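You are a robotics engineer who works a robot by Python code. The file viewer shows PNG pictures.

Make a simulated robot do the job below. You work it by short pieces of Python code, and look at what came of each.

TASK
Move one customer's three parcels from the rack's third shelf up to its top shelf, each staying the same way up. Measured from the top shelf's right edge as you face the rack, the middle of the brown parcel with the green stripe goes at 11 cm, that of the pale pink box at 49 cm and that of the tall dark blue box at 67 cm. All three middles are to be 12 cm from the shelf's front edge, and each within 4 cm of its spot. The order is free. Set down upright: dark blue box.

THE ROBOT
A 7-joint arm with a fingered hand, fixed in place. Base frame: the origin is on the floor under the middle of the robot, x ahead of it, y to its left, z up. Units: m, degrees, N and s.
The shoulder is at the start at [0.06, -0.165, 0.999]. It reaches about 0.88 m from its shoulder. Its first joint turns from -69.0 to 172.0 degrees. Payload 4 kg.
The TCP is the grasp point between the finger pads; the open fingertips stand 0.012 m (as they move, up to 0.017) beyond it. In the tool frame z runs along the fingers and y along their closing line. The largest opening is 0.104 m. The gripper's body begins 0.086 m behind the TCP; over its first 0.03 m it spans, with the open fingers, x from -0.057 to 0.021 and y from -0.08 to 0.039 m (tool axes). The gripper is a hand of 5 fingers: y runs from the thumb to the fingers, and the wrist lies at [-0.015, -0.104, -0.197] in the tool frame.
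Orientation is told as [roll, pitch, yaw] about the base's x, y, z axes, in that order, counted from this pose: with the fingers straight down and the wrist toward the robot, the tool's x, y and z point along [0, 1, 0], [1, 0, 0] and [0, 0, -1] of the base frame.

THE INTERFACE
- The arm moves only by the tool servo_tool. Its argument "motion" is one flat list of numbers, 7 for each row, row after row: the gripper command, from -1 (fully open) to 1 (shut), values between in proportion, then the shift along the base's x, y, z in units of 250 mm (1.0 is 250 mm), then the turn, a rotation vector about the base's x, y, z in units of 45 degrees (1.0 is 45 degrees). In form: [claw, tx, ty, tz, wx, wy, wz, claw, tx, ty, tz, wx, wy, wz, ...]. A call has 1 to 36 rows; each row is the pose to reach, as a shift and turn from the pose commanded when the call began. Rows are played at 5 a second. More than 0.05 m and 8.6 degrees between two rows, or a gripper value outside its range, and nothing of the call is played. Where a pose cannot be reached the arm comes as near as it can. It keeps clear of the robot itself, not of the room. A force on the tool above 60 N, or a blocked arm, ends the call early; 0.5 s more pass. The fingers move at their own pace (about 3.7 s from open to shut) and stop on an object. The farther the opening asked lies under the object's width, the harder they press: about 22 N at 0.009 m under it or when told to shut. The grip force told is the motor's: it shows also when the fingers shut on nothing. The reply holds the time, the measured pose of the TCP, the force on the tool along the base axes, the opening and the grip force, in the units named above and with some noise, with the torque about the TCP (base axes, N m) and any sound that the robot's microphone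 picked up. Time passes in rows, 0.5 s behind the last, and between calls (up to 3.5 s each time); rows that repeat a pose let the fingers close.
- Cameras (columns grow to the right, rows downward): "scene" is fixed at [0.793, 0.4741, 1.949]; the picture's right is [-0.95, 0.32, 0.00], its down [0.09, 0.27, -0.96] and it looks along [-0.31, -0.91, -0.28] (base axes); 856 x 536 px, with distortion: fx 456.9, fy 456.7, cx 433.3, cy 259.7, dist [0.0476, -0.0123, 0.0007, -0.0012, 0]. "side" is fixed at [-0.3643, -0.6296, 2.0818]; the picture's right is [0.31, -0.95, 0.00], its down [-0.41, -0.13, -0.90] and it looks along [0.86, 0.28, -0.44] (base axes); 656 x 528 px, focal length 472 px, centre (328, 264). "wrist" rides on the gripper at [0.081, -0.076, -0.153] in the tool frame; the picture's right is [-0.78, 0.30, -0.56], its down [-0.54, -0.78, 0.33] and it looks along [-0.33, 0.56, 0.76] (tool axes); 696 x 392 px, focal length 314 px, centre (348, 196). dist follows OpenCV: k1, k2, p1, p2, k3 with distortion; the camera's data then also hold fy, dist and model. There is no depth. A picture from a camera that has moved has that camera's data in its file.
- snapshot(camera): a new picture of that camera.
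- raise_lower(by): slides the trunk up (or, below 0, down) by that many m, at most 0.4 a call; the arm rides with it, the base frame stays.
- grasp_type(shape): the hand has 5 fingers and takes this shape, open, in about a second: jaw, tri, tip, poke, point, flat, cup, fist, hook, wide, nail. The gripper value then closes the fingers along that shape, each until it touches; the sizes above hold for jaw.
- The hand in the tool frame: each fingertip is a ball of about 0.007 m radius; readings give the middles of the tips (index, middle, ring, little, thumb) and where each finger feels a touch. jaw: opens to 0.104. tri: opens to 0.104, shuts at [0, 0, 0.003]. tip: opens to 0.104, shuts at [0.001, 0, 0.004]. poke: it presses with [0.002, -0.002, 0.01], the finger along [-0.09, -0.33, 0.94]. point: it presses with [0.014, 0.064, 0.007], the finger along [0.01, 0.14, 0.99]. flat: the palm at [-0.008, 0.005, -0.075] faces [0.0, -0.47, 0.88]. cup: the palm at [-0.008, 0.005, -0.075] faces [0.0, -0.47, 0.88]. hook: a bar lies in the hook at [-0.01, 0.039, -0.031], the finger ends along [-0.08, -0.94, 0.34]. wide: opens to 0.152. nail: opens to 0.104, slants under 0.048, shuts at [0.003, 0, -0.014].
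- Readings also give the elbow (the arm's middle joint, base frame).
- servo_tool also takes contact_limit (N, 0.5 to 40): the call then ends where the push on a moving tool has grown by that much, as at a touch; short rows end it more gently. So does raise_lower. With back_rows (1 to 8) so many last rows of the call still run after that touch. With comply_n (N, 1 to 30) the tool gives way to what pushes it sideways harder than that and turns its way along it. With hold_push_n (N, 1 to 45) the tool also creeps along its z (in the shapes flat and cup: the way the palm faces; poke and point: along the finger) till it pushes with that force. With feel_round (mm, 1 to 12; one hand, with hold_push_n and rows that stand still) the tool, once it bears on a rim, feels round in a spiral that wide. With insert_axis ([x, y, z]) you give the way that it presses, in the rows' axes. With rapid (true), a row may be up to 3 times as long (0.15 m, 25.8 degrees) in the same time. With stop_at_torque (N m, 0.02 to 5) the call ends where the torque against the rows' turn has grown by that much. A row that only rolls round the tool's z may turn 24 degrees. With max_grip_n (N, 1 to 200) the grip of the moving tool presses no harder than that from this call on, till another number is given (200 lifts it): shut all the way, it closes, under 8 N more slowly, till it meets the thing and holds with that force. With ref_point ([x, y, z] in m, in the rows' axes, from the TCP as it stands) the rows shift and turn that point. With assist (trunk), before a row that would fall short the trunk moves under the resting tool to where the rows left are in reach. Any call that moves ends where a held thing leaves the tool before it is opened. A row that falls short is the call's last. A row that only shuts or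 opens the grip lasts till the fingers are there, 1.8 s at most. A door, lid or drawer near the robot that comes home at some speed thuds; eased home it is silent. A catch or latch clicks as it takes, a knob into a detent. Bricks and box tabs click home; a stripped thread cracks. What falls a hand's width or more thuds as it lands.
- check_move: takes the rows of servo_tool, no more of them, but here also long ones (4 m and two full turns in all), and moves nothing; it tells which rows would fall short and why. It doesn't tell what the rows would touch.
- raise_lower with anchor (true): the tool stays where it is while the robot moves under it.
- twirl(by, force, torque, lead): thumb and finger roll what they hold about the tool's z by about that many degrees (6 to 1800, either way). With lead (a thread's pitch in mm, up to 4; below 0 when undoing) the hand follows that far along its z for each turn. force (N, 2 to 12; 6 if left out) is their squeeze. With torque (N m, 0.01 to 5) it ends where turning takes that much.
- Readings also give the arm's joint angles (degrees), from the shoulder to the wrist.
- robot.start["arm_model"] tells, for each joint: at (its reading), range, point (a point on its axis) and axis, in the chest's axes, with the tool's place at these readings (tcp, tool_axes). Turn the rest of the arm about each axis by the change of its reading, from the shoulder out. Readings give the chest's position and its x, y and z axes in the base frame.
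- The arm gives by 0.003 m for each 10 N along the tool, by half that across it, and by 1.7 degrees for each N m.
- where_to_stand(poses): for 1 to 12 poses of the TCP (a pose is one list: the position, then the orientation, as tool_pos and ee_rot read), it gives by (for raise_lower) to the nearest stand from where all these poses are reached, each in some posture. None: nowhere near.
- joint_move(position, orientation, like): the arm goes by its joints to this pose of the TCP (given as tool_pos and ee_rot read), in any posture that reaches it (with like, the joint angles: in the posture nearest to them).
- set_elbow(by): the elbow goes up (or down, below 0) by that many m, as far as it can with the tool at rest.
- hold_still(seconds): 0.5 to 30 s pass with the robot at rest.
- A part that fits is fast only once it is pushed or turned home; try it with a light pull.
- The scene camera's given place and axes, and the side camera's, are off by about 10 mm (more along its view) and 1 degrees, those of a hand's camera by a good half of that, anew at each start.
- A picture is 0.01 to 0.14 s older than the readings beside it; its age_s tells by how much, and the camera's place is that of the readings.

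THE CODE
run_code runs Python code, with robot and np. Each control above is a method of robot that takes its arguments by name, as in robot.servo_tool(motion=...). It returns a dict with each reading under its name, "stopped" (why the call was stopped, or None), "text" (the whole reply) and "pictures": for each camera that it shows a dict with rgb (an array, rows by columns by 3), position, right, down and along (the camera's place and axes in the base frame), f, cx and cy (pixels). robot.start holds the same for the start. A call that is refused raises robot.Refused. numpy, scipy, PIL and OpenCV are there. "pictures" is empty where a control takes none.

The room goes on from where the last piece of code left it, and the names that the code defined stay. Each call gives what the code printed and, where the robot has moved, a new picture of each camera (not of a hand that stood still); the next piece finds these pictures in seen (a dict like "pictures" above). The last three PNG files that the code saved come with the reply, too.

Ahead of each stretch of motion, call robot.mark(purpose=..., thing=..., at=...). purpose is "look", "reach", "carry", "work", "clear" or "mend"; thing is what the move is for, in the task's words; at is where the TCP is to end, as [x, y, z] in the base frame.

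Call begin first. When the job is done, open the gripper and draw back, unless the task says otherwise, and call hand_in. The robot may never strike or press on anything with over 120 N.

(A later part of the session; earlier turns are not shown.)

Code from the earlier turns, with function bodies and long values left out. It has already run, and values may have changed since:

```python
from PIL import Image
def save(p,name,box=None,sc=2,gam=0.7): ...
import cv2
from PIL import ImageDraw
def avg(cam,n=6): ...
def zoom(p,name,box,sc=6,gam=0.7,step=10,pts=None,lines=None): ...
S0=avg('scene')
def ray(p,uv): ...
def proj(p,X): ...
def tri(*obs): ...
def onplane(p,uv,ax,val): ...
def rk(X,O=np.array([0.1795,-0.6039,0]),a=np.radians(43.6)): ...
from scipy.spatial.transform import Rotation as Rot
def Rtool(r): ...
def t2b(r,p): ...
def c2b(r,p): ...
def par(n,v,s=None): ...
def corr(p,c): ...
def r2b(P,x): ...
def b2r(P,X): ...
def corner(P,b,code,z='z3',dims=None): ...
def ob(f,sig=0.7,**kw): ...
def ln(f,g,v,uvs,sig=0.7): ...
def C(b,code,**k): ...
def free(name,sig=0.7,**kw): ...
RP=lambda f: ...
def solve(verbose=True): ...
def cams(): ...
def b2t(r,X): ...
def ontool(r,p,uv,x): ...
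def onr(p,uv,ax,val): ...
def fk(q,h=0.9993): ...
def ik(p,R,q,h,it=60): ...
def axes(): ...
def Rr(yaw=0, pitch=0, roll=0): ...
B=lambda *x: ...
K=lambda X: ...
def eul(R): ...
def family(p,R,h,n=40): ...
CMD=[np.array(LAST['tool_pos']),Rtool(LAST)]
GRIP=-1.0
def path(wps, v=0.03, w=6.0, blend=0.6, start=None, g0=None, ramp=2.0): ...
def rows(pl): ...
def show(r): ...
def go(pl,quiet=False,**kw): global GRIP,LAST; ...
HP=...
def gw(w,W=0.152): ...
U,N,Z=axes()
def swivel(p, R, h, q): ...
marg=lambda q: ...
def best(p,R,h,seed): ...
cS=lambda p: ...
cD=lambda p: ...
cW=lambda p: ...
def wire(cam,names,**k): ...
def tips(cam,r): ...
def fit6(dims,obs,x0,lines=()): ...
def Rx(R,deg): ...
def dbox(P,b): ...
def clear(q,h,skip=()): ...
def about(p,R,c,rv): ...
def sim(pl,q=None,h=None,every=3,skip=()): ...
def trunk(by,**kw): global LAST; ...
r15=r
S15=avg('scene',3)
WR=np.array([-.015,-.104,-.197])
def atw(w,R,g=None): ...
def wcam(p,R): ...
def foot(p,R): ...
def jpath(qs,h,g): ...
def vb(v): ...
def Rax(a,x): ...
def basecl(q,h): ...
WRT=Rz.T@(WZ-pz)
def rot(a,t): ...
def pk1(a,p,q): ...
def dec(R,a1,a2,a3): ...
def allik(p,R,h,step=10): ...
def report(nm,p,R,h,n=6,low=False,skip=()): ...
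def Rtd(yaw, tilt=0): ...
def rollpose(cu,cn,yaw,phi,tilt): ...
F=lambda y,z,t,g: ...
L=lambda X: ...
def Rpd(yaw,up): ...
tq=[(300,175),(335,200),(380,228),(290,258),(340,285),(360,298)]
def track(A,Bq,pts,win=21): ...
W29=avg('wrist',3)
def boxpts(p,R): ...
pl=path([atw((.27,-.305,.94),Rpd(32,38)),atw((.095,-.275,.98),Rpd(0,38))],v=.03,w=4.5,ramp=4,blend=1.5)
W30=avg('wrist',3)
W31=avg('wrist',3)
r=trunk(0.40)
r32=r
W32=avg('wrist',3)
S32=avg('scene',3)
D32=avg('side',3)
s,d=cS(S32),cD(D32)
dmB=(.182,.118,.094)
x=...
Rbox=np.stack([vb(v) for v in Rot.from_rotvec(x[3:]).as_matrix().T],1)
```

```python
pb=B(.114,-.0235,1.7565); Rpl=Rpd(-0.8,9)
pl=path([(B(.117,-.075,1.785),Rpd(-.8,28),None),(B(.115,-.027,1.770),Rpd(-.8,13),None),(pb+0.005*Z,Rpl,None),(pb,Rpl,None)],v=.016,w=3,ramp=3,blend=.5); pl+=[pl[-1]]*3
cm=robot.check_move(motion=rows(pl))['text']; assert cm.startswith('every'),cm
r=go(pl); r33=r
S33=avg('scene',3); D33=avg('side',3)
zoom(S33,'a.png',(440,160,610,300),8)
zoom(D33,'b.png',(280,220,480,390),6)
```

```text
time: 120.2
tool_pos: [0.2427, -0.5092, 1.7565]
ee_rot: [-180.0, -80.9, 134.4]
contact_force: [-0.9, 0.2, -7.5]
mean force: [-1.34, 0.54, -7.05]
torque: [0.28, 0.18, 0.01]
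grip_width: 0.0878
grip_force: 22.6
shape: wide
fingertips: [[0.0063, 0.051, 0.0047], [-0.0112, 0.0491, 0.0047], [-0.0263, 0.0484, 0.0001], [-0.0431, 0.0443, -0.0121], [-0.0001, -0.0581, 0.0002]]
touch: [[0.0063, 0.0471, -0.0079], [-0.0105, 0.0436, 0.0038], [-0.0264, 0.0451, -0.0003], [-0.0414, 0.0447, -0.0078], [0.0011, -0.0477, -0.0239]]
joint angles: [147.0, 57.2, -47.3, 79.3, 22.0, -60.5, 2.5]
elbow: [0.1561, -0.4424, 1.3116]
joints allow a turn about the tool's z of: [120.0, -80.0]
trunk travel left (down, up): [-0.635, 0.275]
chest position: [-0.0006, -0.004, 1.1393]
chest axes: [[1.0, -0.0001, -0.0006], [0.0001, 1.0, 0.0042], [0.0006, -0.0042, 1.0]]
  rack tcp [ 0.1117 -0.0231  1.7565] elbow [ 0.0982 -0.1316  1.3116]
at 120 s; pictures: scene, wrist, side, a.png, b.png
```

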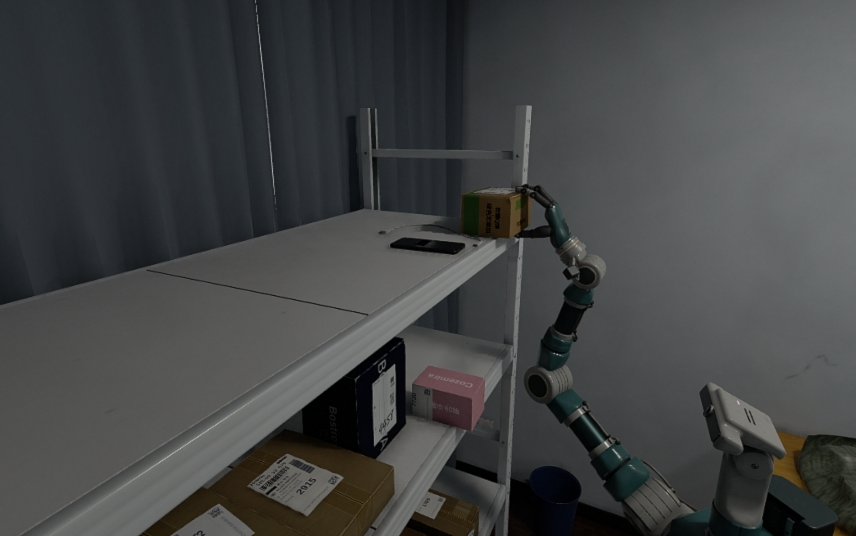

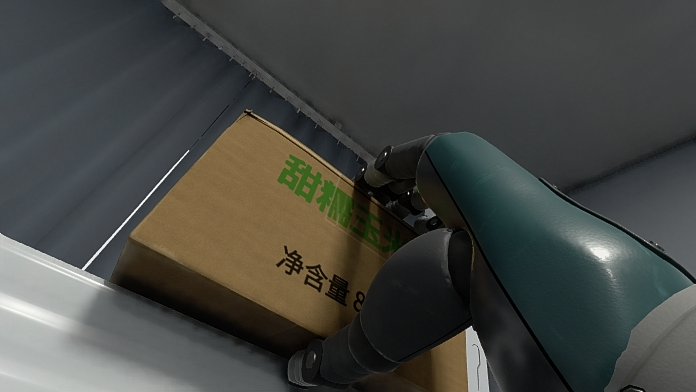

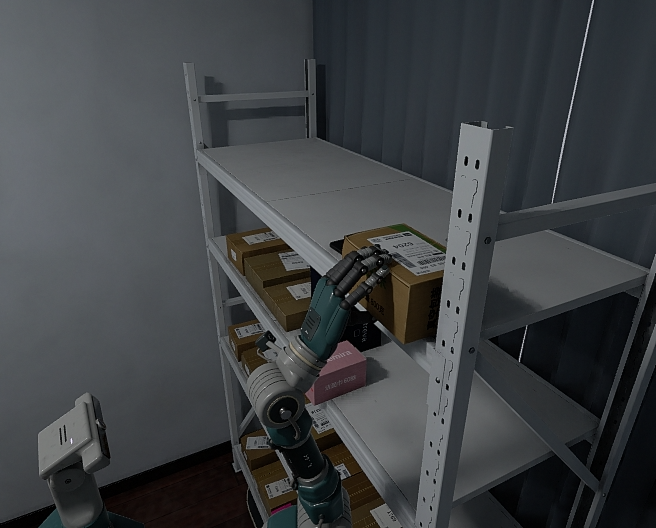

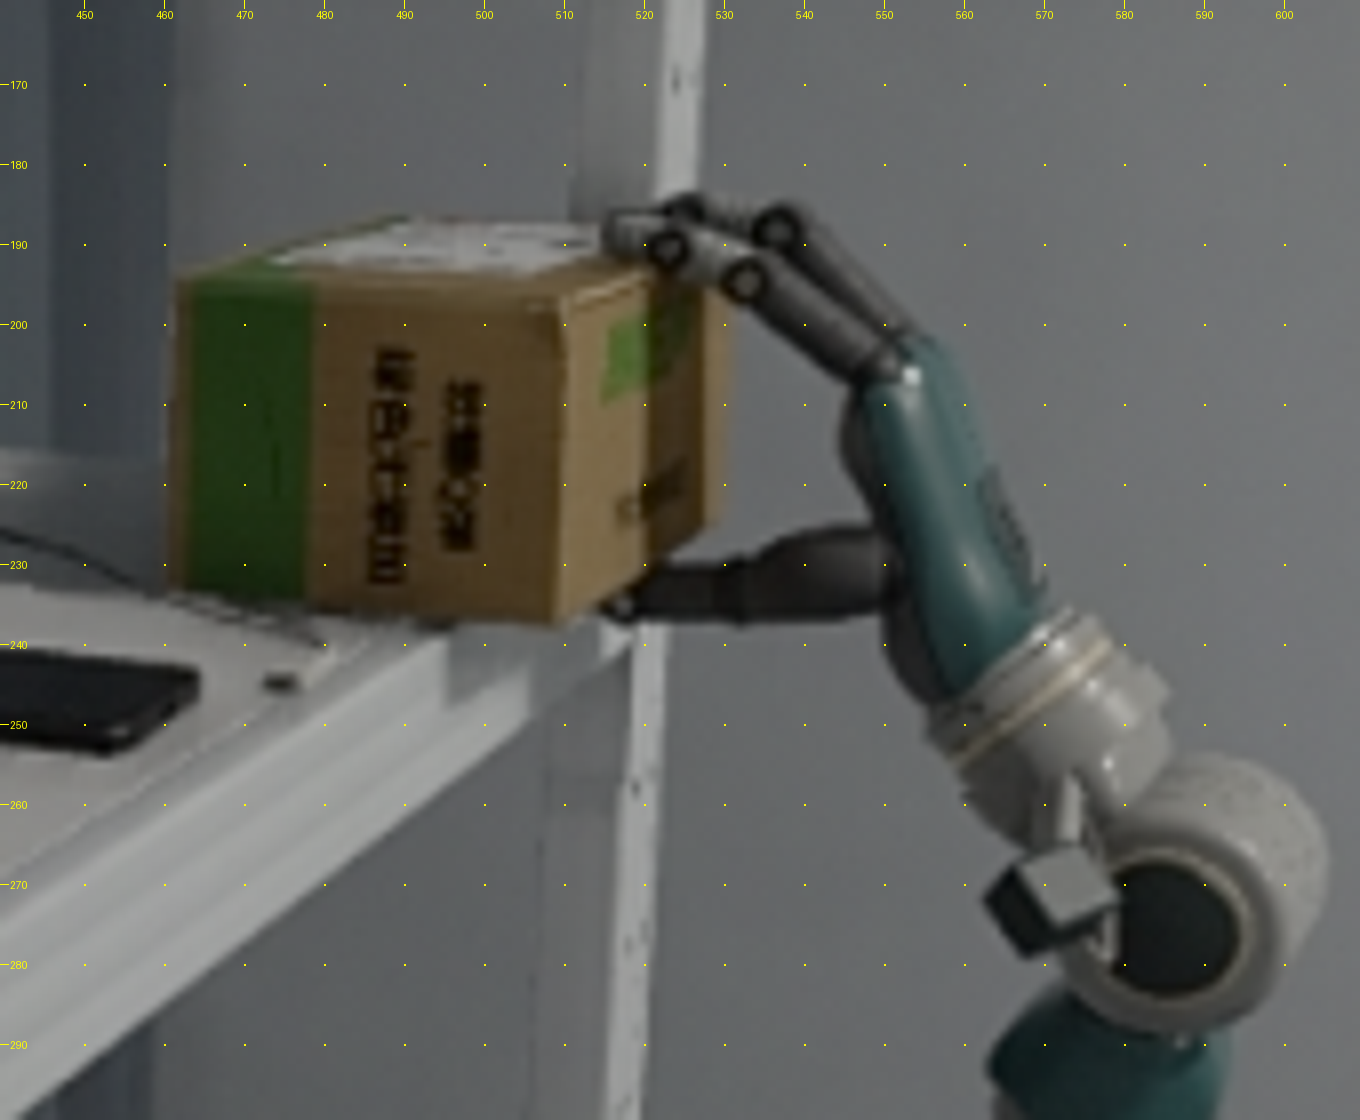

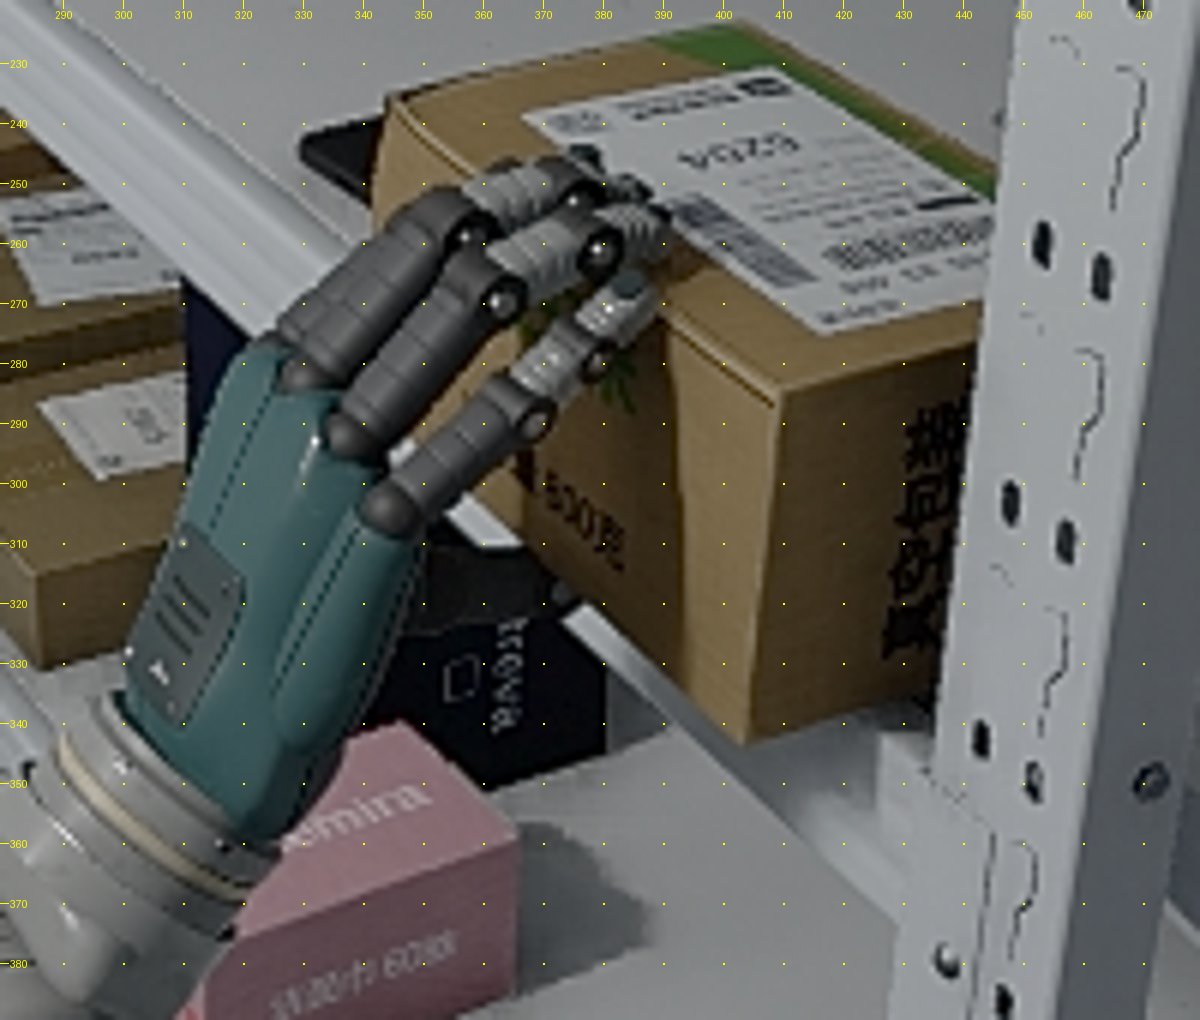

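```python
for uv in[(606,307),(615,311),(622,325),(595,297)]: print(ontool(r15,cS(S15),uv,0))
pb2=pb-0.0032*Z-0.0005*N
r=go([(pb2,Rpl,GRIP)]*4,True); print(r.get('mean force'))
assert -5.5<r['mean force'][2]<2
pl=[(pb2,Rpl,gw(.10)),(pb2,Rpl,gw(.122))]+path([(pb2-0.036*N,Rpl,gw(.118))],v=.014,start=(pb2,Rpl),g0=gw(.122))
r=go(pl); r34=r
S34=avg('scene',3); D34=avg('side',3)
zoom(S34,'a.png',(440,160,610,300),8)
zoom(D34,'b.png',(280,210,480,380),6)
```

```text
[ 0.     -0.0446 -0.0509]
[ 0.     -0.0437 -0.0719]
[ 0.    -0.067 -0.1  ]
[ 0.     -0.0343 -0.0193]
t 121.1 tcp [ 0.112  -0.0232  1.7537] F [0.1, 2.0, -2.7] T [0.09, 0.1, -0.03] w 0.0888 22.1 q [146.6, 57.8, -47.2, 80.0, 22.2, -60.1, 2.6]
[-0.66, 0.87, -2.54]
time: 124.8
tool_pos: [0.2171, -0.4834, 1.754]
ee_rot: [179.0, -81.2, 135.4]
contact_force: [-0.5, -0.2, -0.1]
torque: [-0.04, 0.01, -0.01]
grip_width: 0.1195
grip_force: 0.1
shape: wide
fingertips: [[0.006, 0.0662, -0.0009], [-0.0108, 0.0669, -0.0004], [-0.0276, 0.0671, -0.0038], [-0.0429, 0.0636, -0.0248], [0.0003, -0.0658, -0.003]]
joint angles: [148.9, 56.2, -46.5, 83.2, 21.8, -66.7, 2.5]
elbow: [0.1514, -0.4396, 1.3204]
joints allow a turn about the tool's z of: [130.0, -80.0]
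trunk travel left (down, up): [-0.635, 0.275]
chest position: [0.0015, -0.0047, 1.1388]
chest axes: [[1.0, 0.0, -0.0006], [0.0, 1.0, 0.0037], [0.0006, -0.0037, 1.0]]
  rack tcp [ 0.112  -0.0594  1.754 ] elbow [ 0.0969 -0.1369  1.3204]
at 125 s; pictures: scene, wrist, side, a.png, b.png
```

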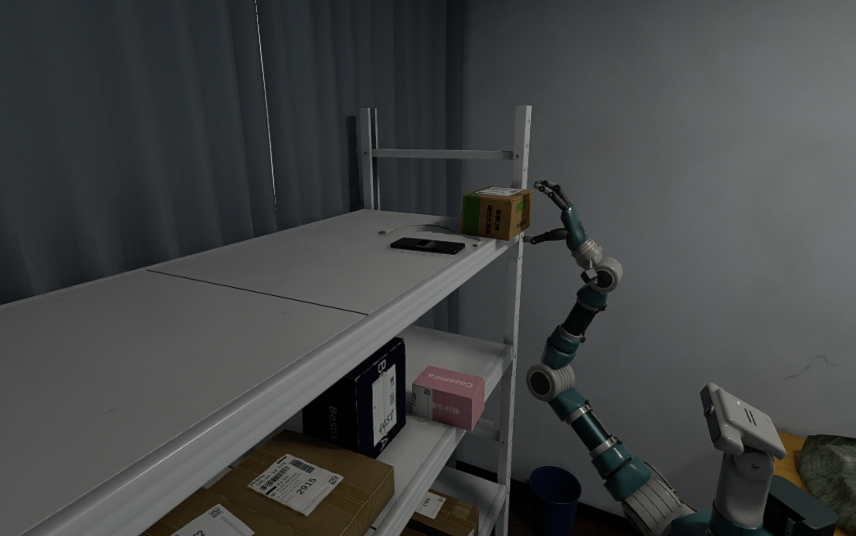

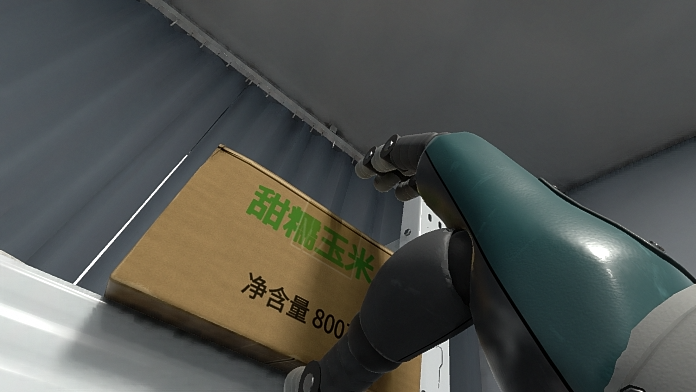

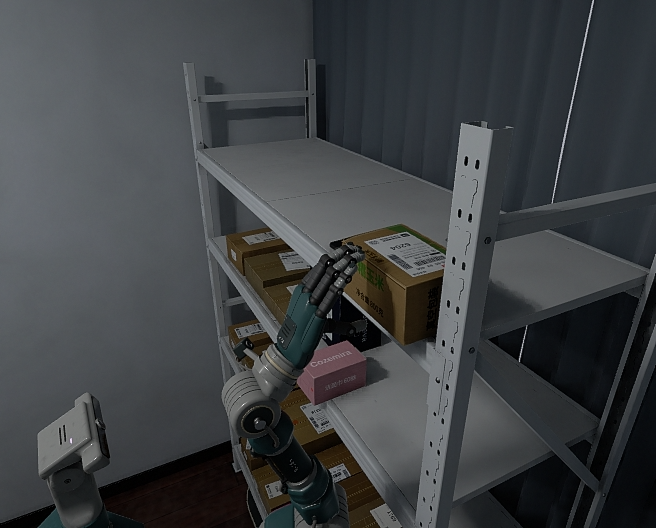

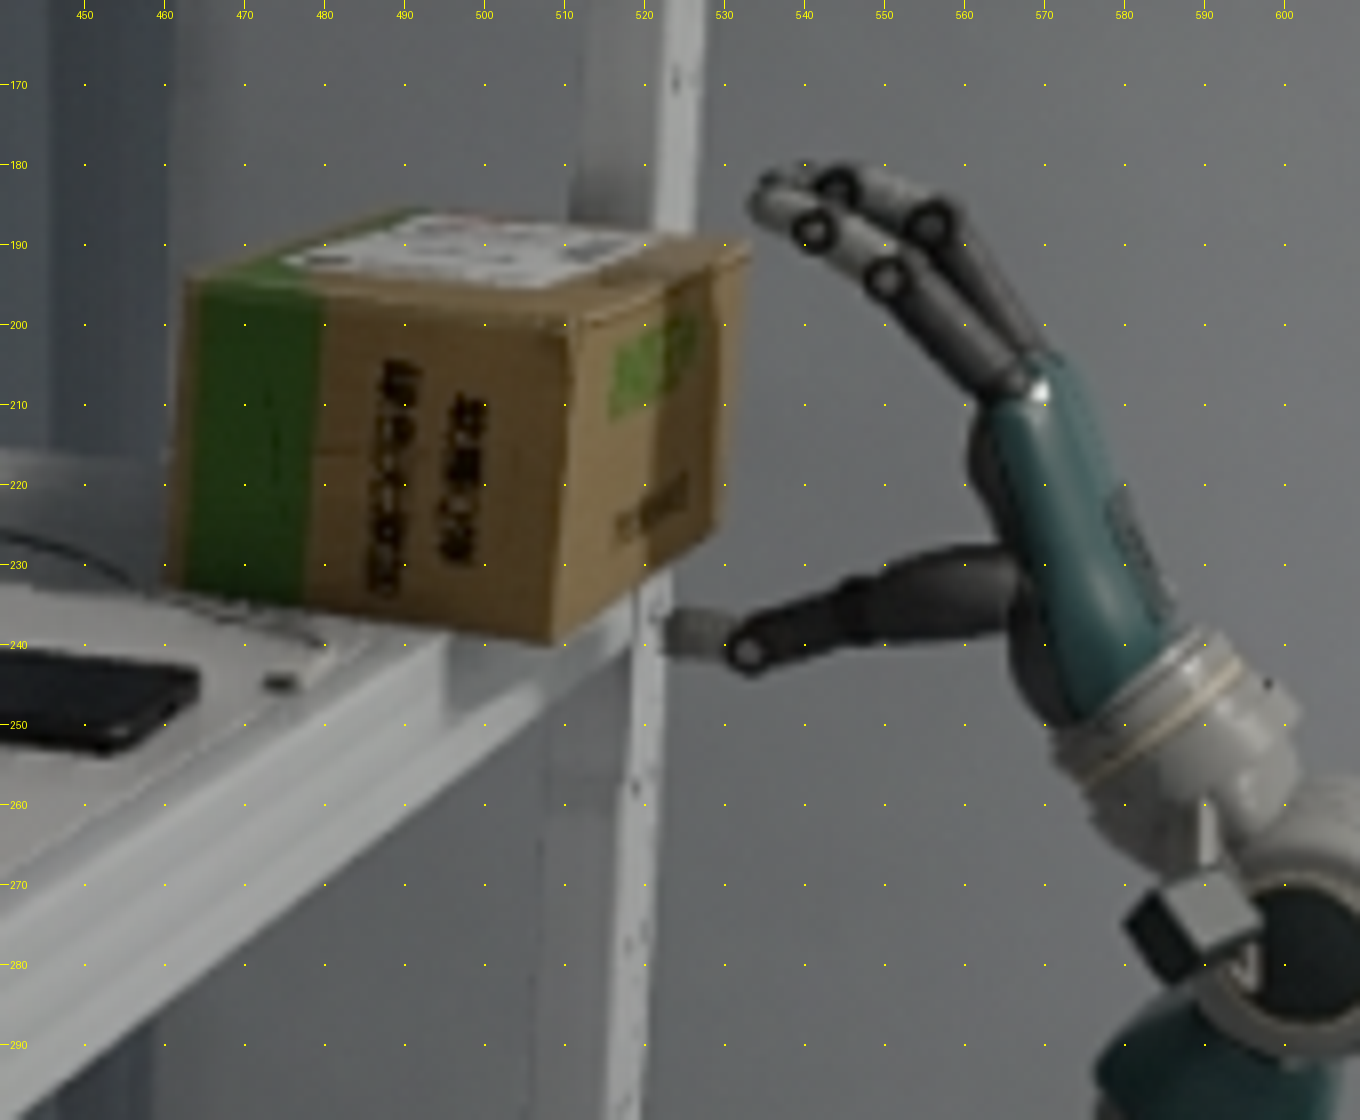

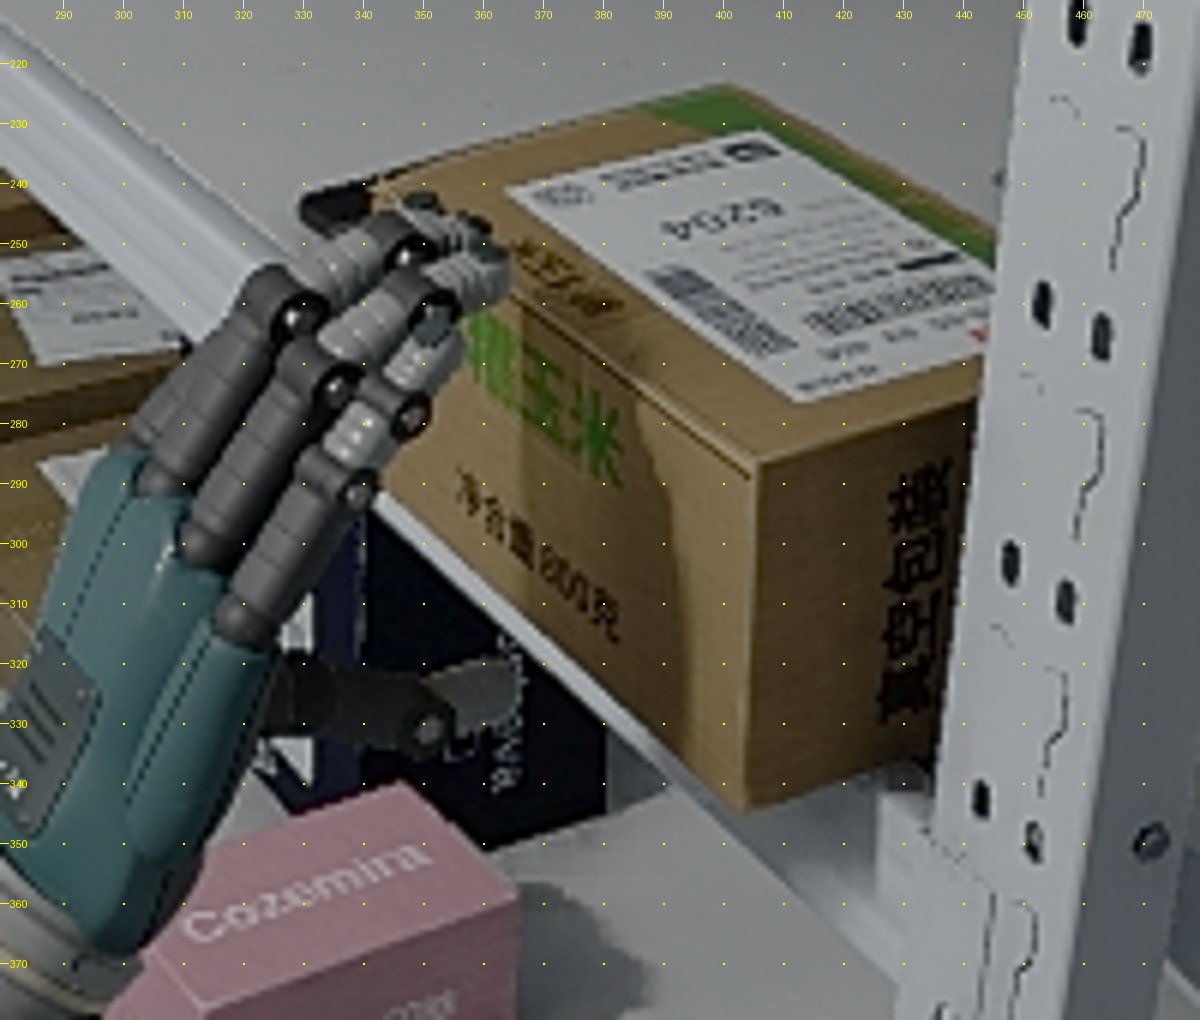

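```python
import inspect
S35=avg('scene');D35=avg('side');W35=avg('wrist')
print(proj(cS(S35),B(0.11,0.02,1.75)),proj(cD(D35),B(0.11,0.02,1.75)))
zoom(S35,'a.png',(0,0,856,536),sc=1.6,step=50)
zoom(D35,'b.png',(0,0,656,528),sc=1.8,step=50)
zoom(W35,'c.png',(0,0,696,392),sc=1.6,step=50)
print(HP, WR, WRT)
```

```text
[[499.1367 210.7159]] [[401.816  278.8526]]
[[ 0.006  0.09  -0.005]
 [-0.03   0.09  -0.005]
 [-0.05   0.08  -0.02 ]
 [ 0.    -0.09  -0.005]
 [-0.058  0.03  -0.06 ]
 [-0.058 -0.04  -0.12 ]
 [ 0.081 -0.076 -0.153]
 [-0.015 -0.104 -0.197]] [-0.015 -0.104 -0.197] [-0.0149 -0.1045 -0.1973]
at 125 s; pictures: a.png, b.png, c.png
```

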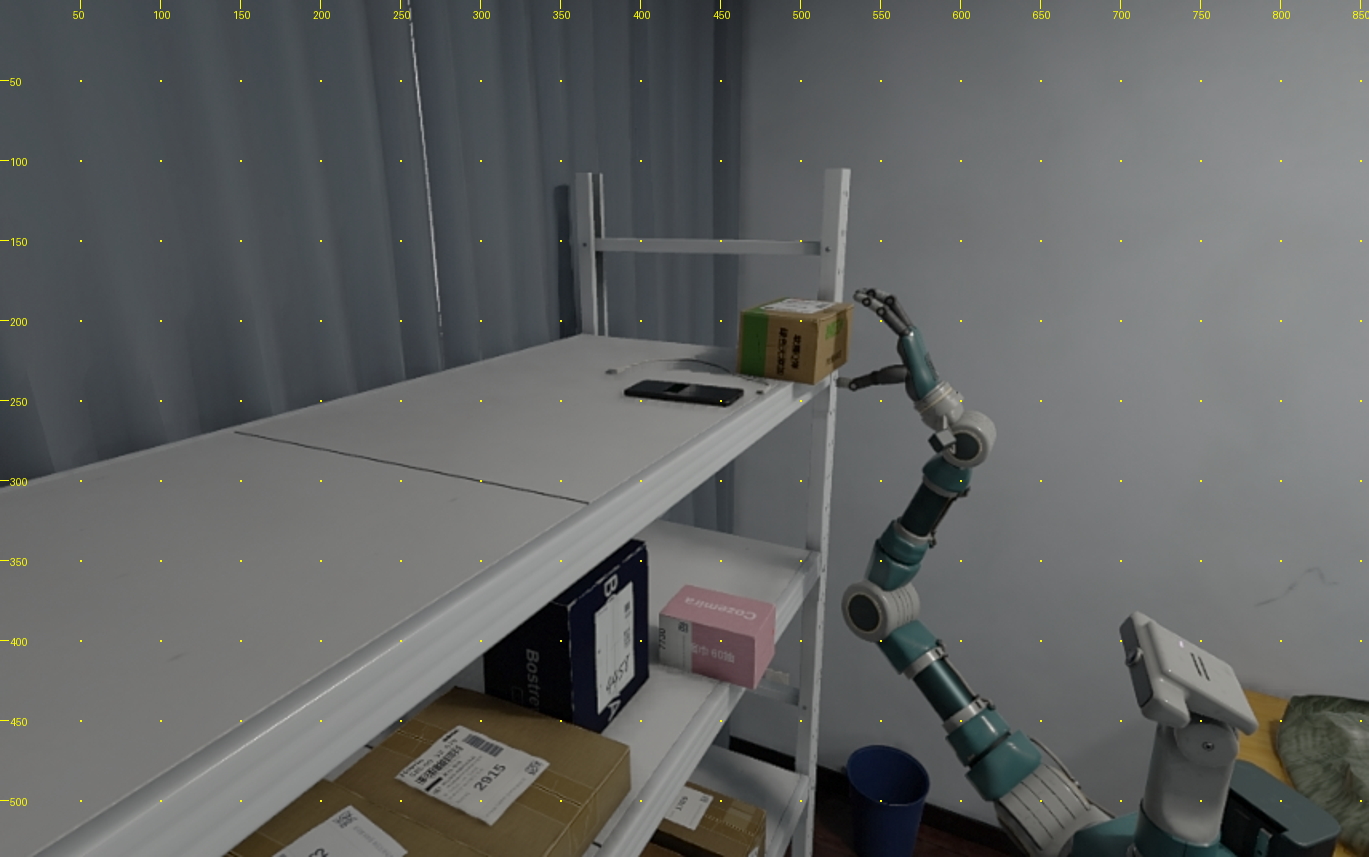

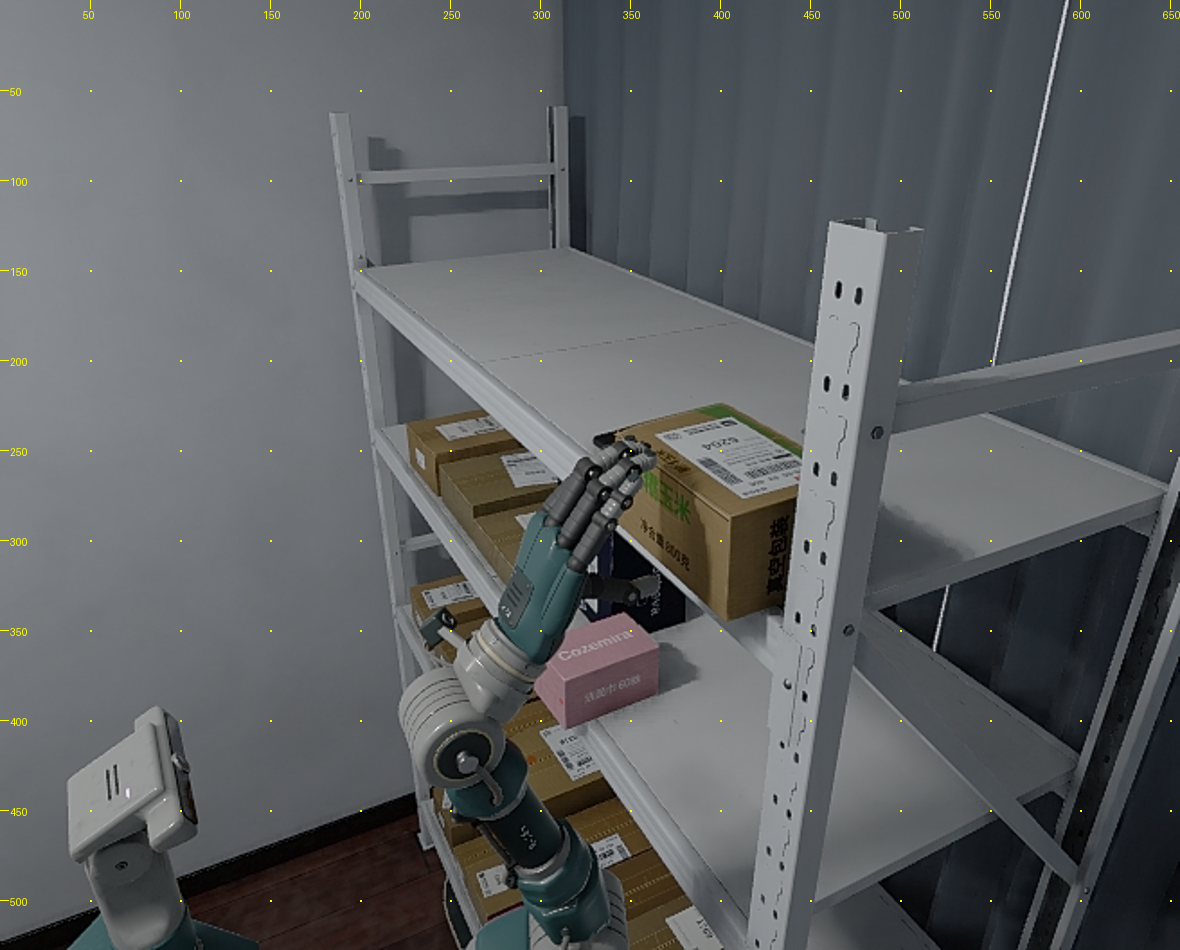

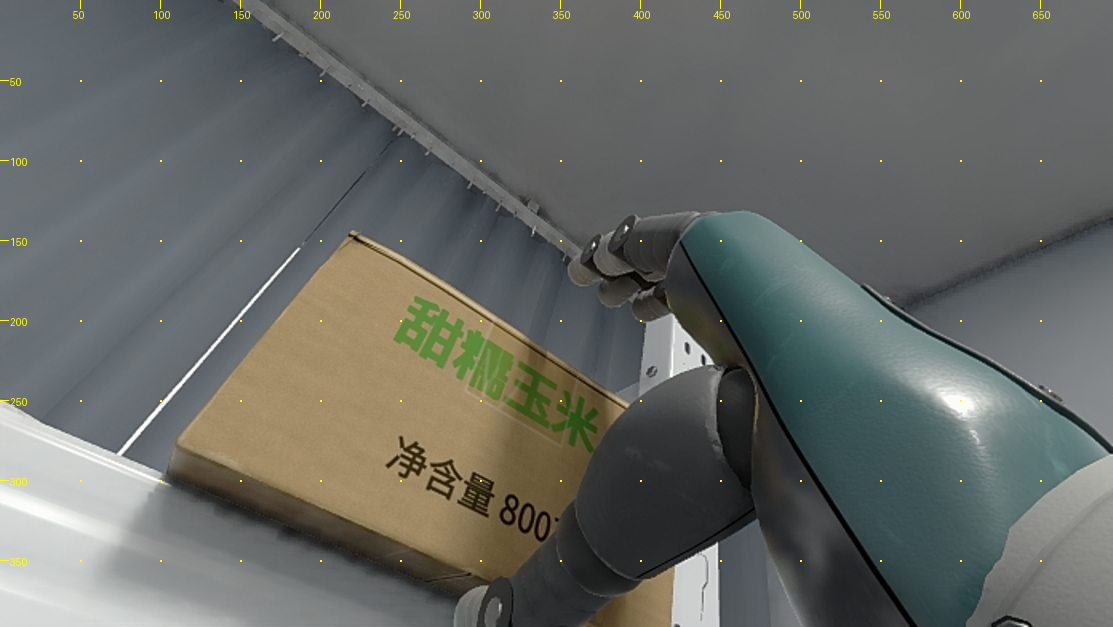

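```python
Rp=Rpd(4,-7); gp=gw(0.016)
pl=path([(B(0.122,-0.068,1.756),Rpd(2,0),gw(0.05)),(B(0.122,-0.058,1.756),Rp,gp)],v=0.003,w=1.6,blend=0.8,ramp=1.0)
print(len(pl))
pl2=path([(B(0.122,-0.005,1.756),Rp,gp)],v=0.007,start=pl[-1][:2],g0=gp)
pl3=path([(B(0.122,0.05,1.756),Rp,gp)],v=0.007,start=pl2[-1][:2],g0=gp)
print(len(pl2),len(pl3))
sim(pl+pl2+pl3)
print(robot.check_move(motion=rows(pl+pl2+pl3))['text'])
```

```text
12
10 10
0 [149.  56. -47.  83.  22. -67.   2.] e0.0000 tcp [ 0.115 -0.061  1.754] elb [ 0.1  -0.14  1.32] (0.074, 'elbow', 'shelf3') (0.053, 'beam4')
3 [152.  53. -47.  80.  23. -72.   1.] e0.0000 tcp [ 0.119 -0.065  1.755] elb [ 0.1  -0.15  1.33] (0.084, 'elbow', 'shelf3') (0.063, 'beam4')
6 [154.  50. -48.  76.  23. -76.   0.] e0.0002 tcp [ 0.122 -0.067  1.756] elb [ 0.11 -0.16  1.35] (0.096, 'elbow', 'shelf3') (0.072, 'beam4')
9 [156.  48. -48.  71.  24. -79.  -1.] e0.0002 tcp [ 0.122 -0.061  1.756] elb [ 0.11 -0.17  1.36] (0.108, 'elbow', 'shelf3') (0.074, 'beam4')
12 [157.  47. -48.  68.  24. -80.  -2.] e0.0000 tcp [ 0.122 -0.056  1.756] elb [ 0.12 -0.17  1.37] (0.114, 'elbow', 'shelf3') (0.072, 'beam4')
15 [156.  47. -48.  66.  24. -78.  -2.] e0.0001 tcp [ 0.122 -0.038  1.756] elb [ 0.12 -0.17  1.37] (0.109, 'elbow', 'shelf3') (0.054, 'beam4')
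18 [155.  48. -48.  65.  24. -75.  -2.] e0.0001 tcp [ 0.122 -0.018  1.756] elb [ 0.12 -0.16  1.36] (0.105, 'elbow', 'shelf3') (0.034, 'beam4')
21 [155.  48. -48.  63.  24. -73.  -3.] e0.0000 tcp [ 0.122 -0.005  1.756] elb [ 0.12 -0.16  1.36] (0.102, 'elbow', 'shelf3') (0.021, 'beam4')
24 [154.  48. -48.  61.  24. -71.  -3.] e0.0001 tcp [0.122 0.009 1.756] elb [ 0.12 -0.16  1.36] (0.088, 'flange', 'beam4') (0.007, 'beam4')
27 [153.  48. -48.  59.  25. -67.  -4.] e0.0001 tcp [0.122 0.029 1.756] elb [ 0.12 -0.16  1.36] (0.067, 'flange', 'beam4') (0.0, 'beam4')
30 [152.  48. -48.  56.  25. -64.  -5.] e0.0001 tcp [0.122 0.048 1.756] elb [ 0.12 -0.16  1.36] (0.049, 'flange', 'beam4') (0.0, 'shelf4')
31 [152.  48. -48.  55.  25. -64.  -5.] e0.0000 tcp [0.122 0.05  1.756] elb [ 0.12 -0.16  1.36] (0.047, 'flange', 'beam4') (0.0, 'shelf4')
every row is in reach
fingertips at the last pose, as now bent (base frame): [[0.31, -0.555, 1.822], [0.3, -0.569, 1.823], [0.286, -0.579, 1.823], [0.261, -0.577, 1.823], [0.293, -0.548, 1.691]]
at 125 s; pictures: scene, wrist, side
```

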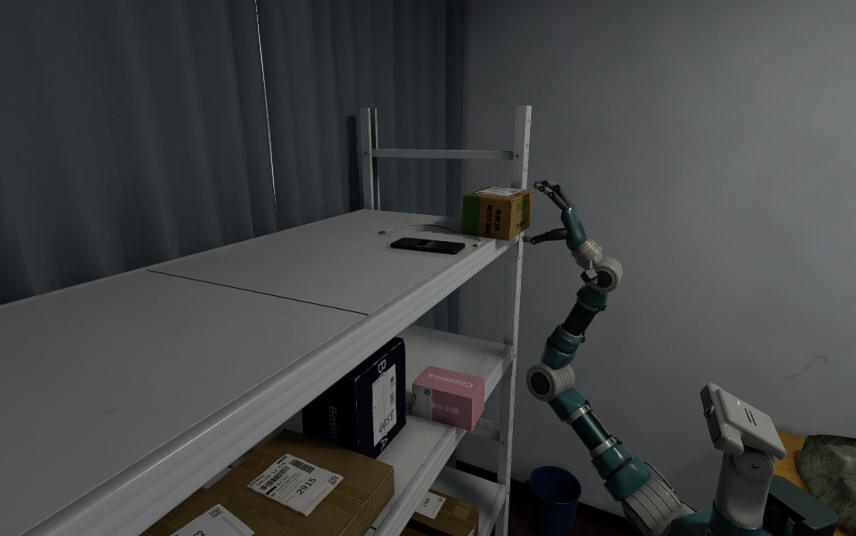

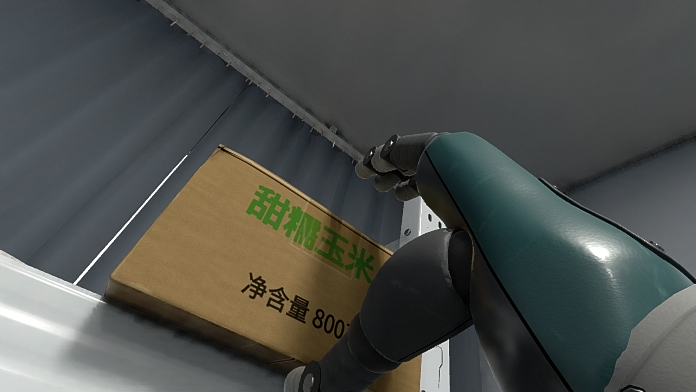

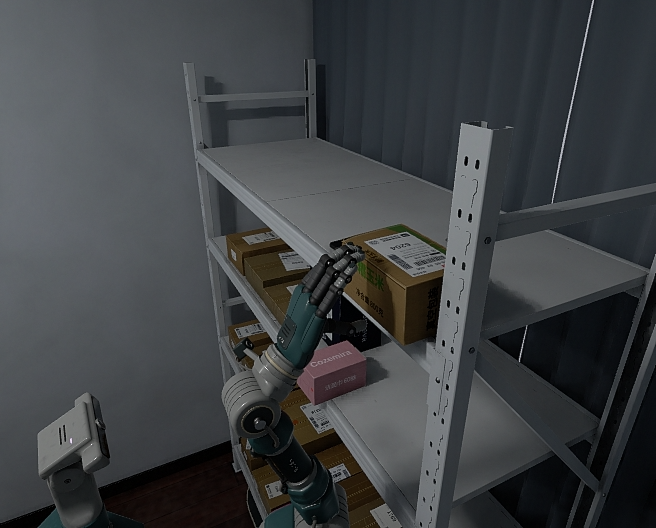

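```python
robot.mark(purpose='work',thing='brown parcel with the green stripe',at=[float(x) for x in B(0.122,0.05,1.756)])
r=go(pl+pl2)
S36=avg('scene');D36=avg('side');W36=avg('wrist',3)
zoom(S35,'a.png',(360,160,620,300),sc=5,step=20)
zoom(S36,'b.png',(360,160,620,300),sc=5,step=20)
zoom(D36,'c.png',(280,190,520,380),sc=5,step=20)
```

```text
time: 129.8
tool_pos: [0.2596, -0.5153, 1.7571]
ee_rot: [1.1, -83.0, -42.0]
contact_force: [-2.5, 0.8, 0.6]
torque: [-0.05, -0.02, 0.0]
grip_width: 0.0171
grip_force: 0.1
shape: wide
fingertips: [[0.0062, 0.0163, 0.0051], [-0.0111, 0.0163, 0.0036], [-0.0271, 0.0148, 0.0003], [-0.0418, 0.0177, -0.0122], [0.0001, -0.0157, 0.0038]]
touch: [[0.0072, 0.0175, 0.0127], [-0.015, 0.0141, 0.0121], -, -, -]
joint angles: [153.8, 46.4, -45.1, 63.0, 22.0, -73.9, -4.0]
elbow: [0.1558, -0.4044, 1.3665]
joints allow a turn about the tool's z of: [90.0, -50.0]
trunk travel left (down, up): [-0.635, 0.275]
chest position: [0.001, -0.0035, 1.1384]
chest axes: [[1.0, 0.0, 0.0001], [0.0, 1.0, 0.0029], [-0.0001, -0.0029, 1.0]]
  rack tcp [ 0.1193 -0.0068  1.7571] elbow [ 0.125  -0.1586  1.3665]
at 130 s; pictures: scene, wrist, side, a.png, b.png, c.png
```

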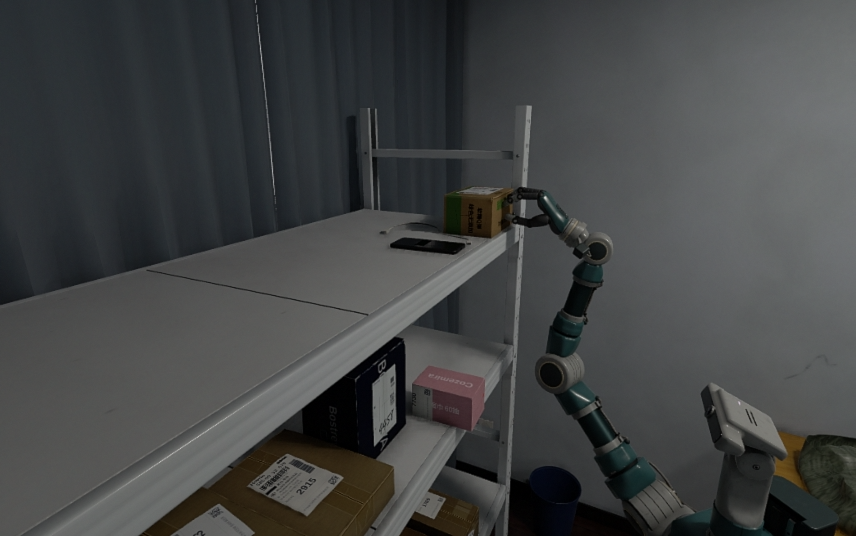

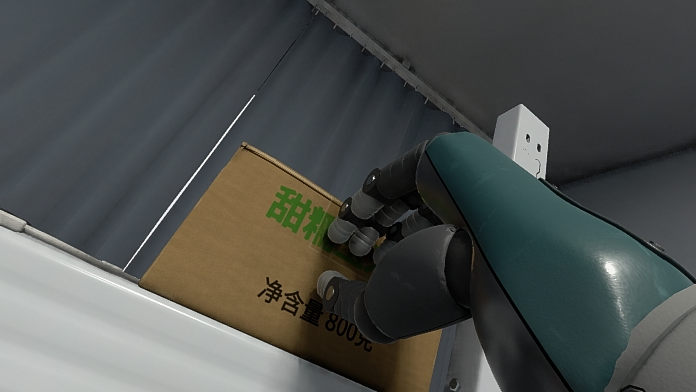

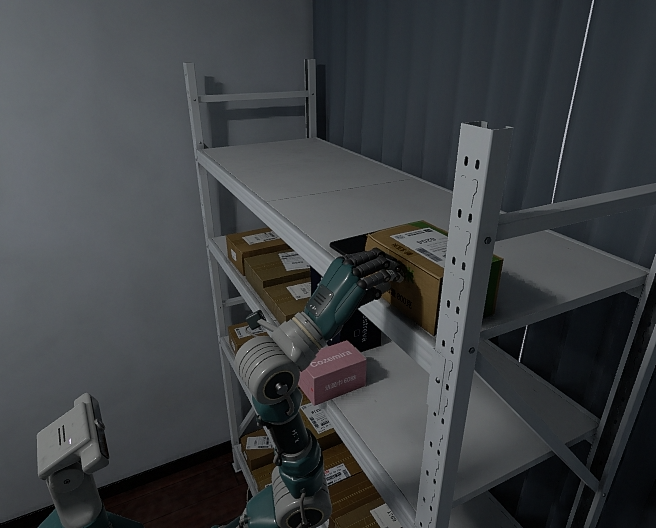

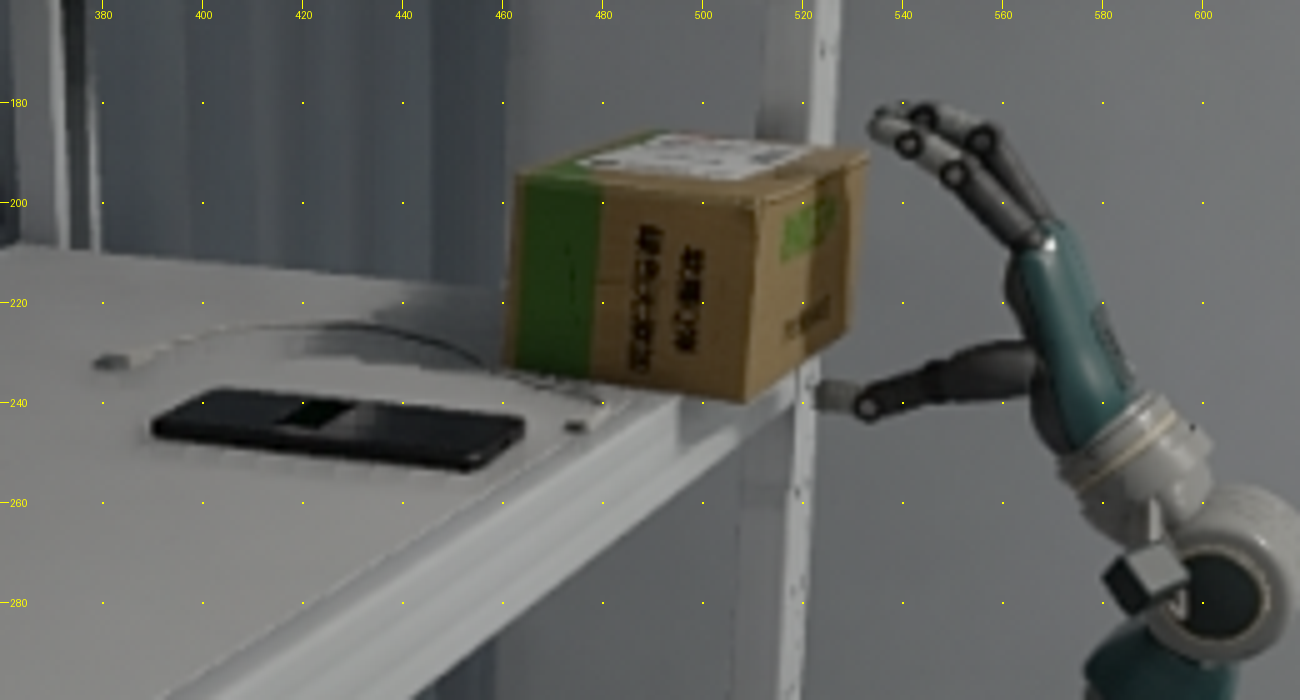

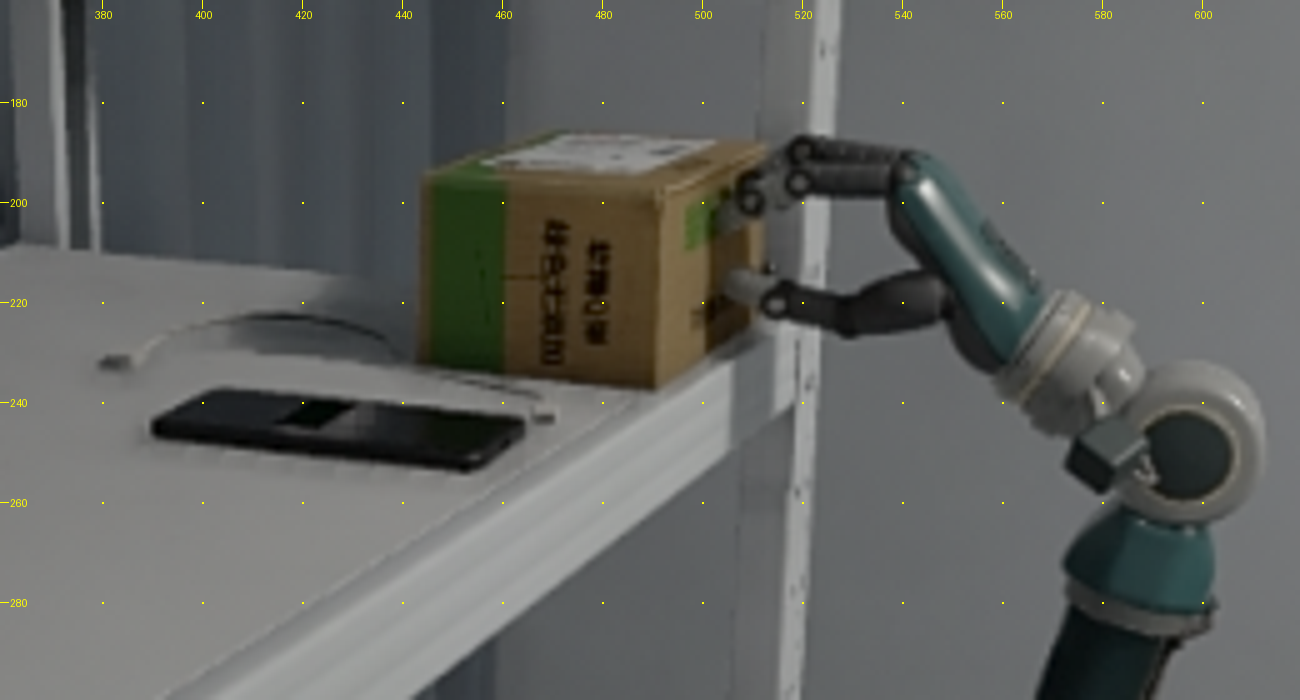

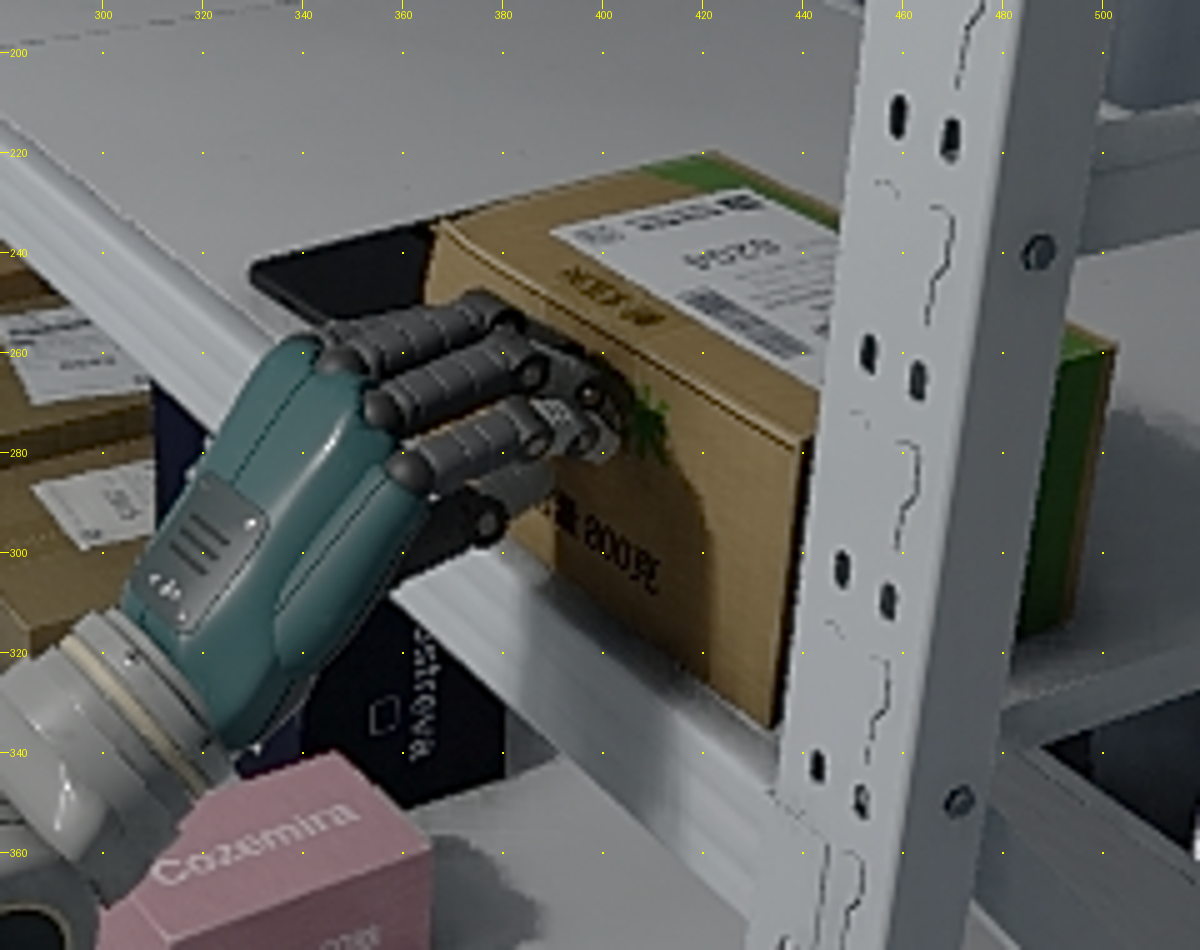

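```python
def topview(p,name,z=1.704,ur=(0.0,0.45),nr=(-0.03,0.36),sc=2400,gam=0.7,cam=None,pts=None):
    cam=cam or cS(p)
    uu=np.arange(ur[1],ur[0],-1/sc); nn=np.arange(nr[1],nr[0],-1/sc)
    Ug,Ng=np.meshgrid(uu,nn)
    O=B(0,0,z); X=O+Ug.reshape(-1,1)*U+Ng.reshape(-1,1)*N
    uv=proj(cam,X).reshape(len(nn),len(uu),2).astype(np.float32)
    im=cv2.remap(np.asarray(p['rgb'],np.float32),uv[...,0],uv[...,1],cv2.INTER_CUBIC)
    im=(255*(np.clip(im*1.8,0,255)/255.)**gam).astype(np.uint8)
    im=Image.fromarray(im); d=ImageDraw.Draw(im)
    for u in np.arange(np.ceil(ur[0]*20)/20,ur[1],0.05):
        for n in np.arange(np.ceil(nr[0]*20)/20,nr[1],0.05):
            x=(ur[1]-u)*sc;y=(nr[1]-n)*sc
            d.ellipse([x-1,y-1,x+1,y+1],fill=(255,255,0)); 
            d.text((x,2),'%.2f'%u,fill=(255,255,0)); d.text((2,y),'%.2f'%n,fill=(255,255,0))
    if pts is not None:
        for u,n in pts:
            x=(ur[1]-u)*sc;y=(nr[1]-n)*sc; d.ellipse([x-3,y-3,x+3,y+3],outline=(255,0,0))
    im.save(name)
topview(S0,'a.png');topview(S35,'b.png');topview(S36,'c.png')
```

```text
at 130 s; pictures: a.png, b.png, c.png
```

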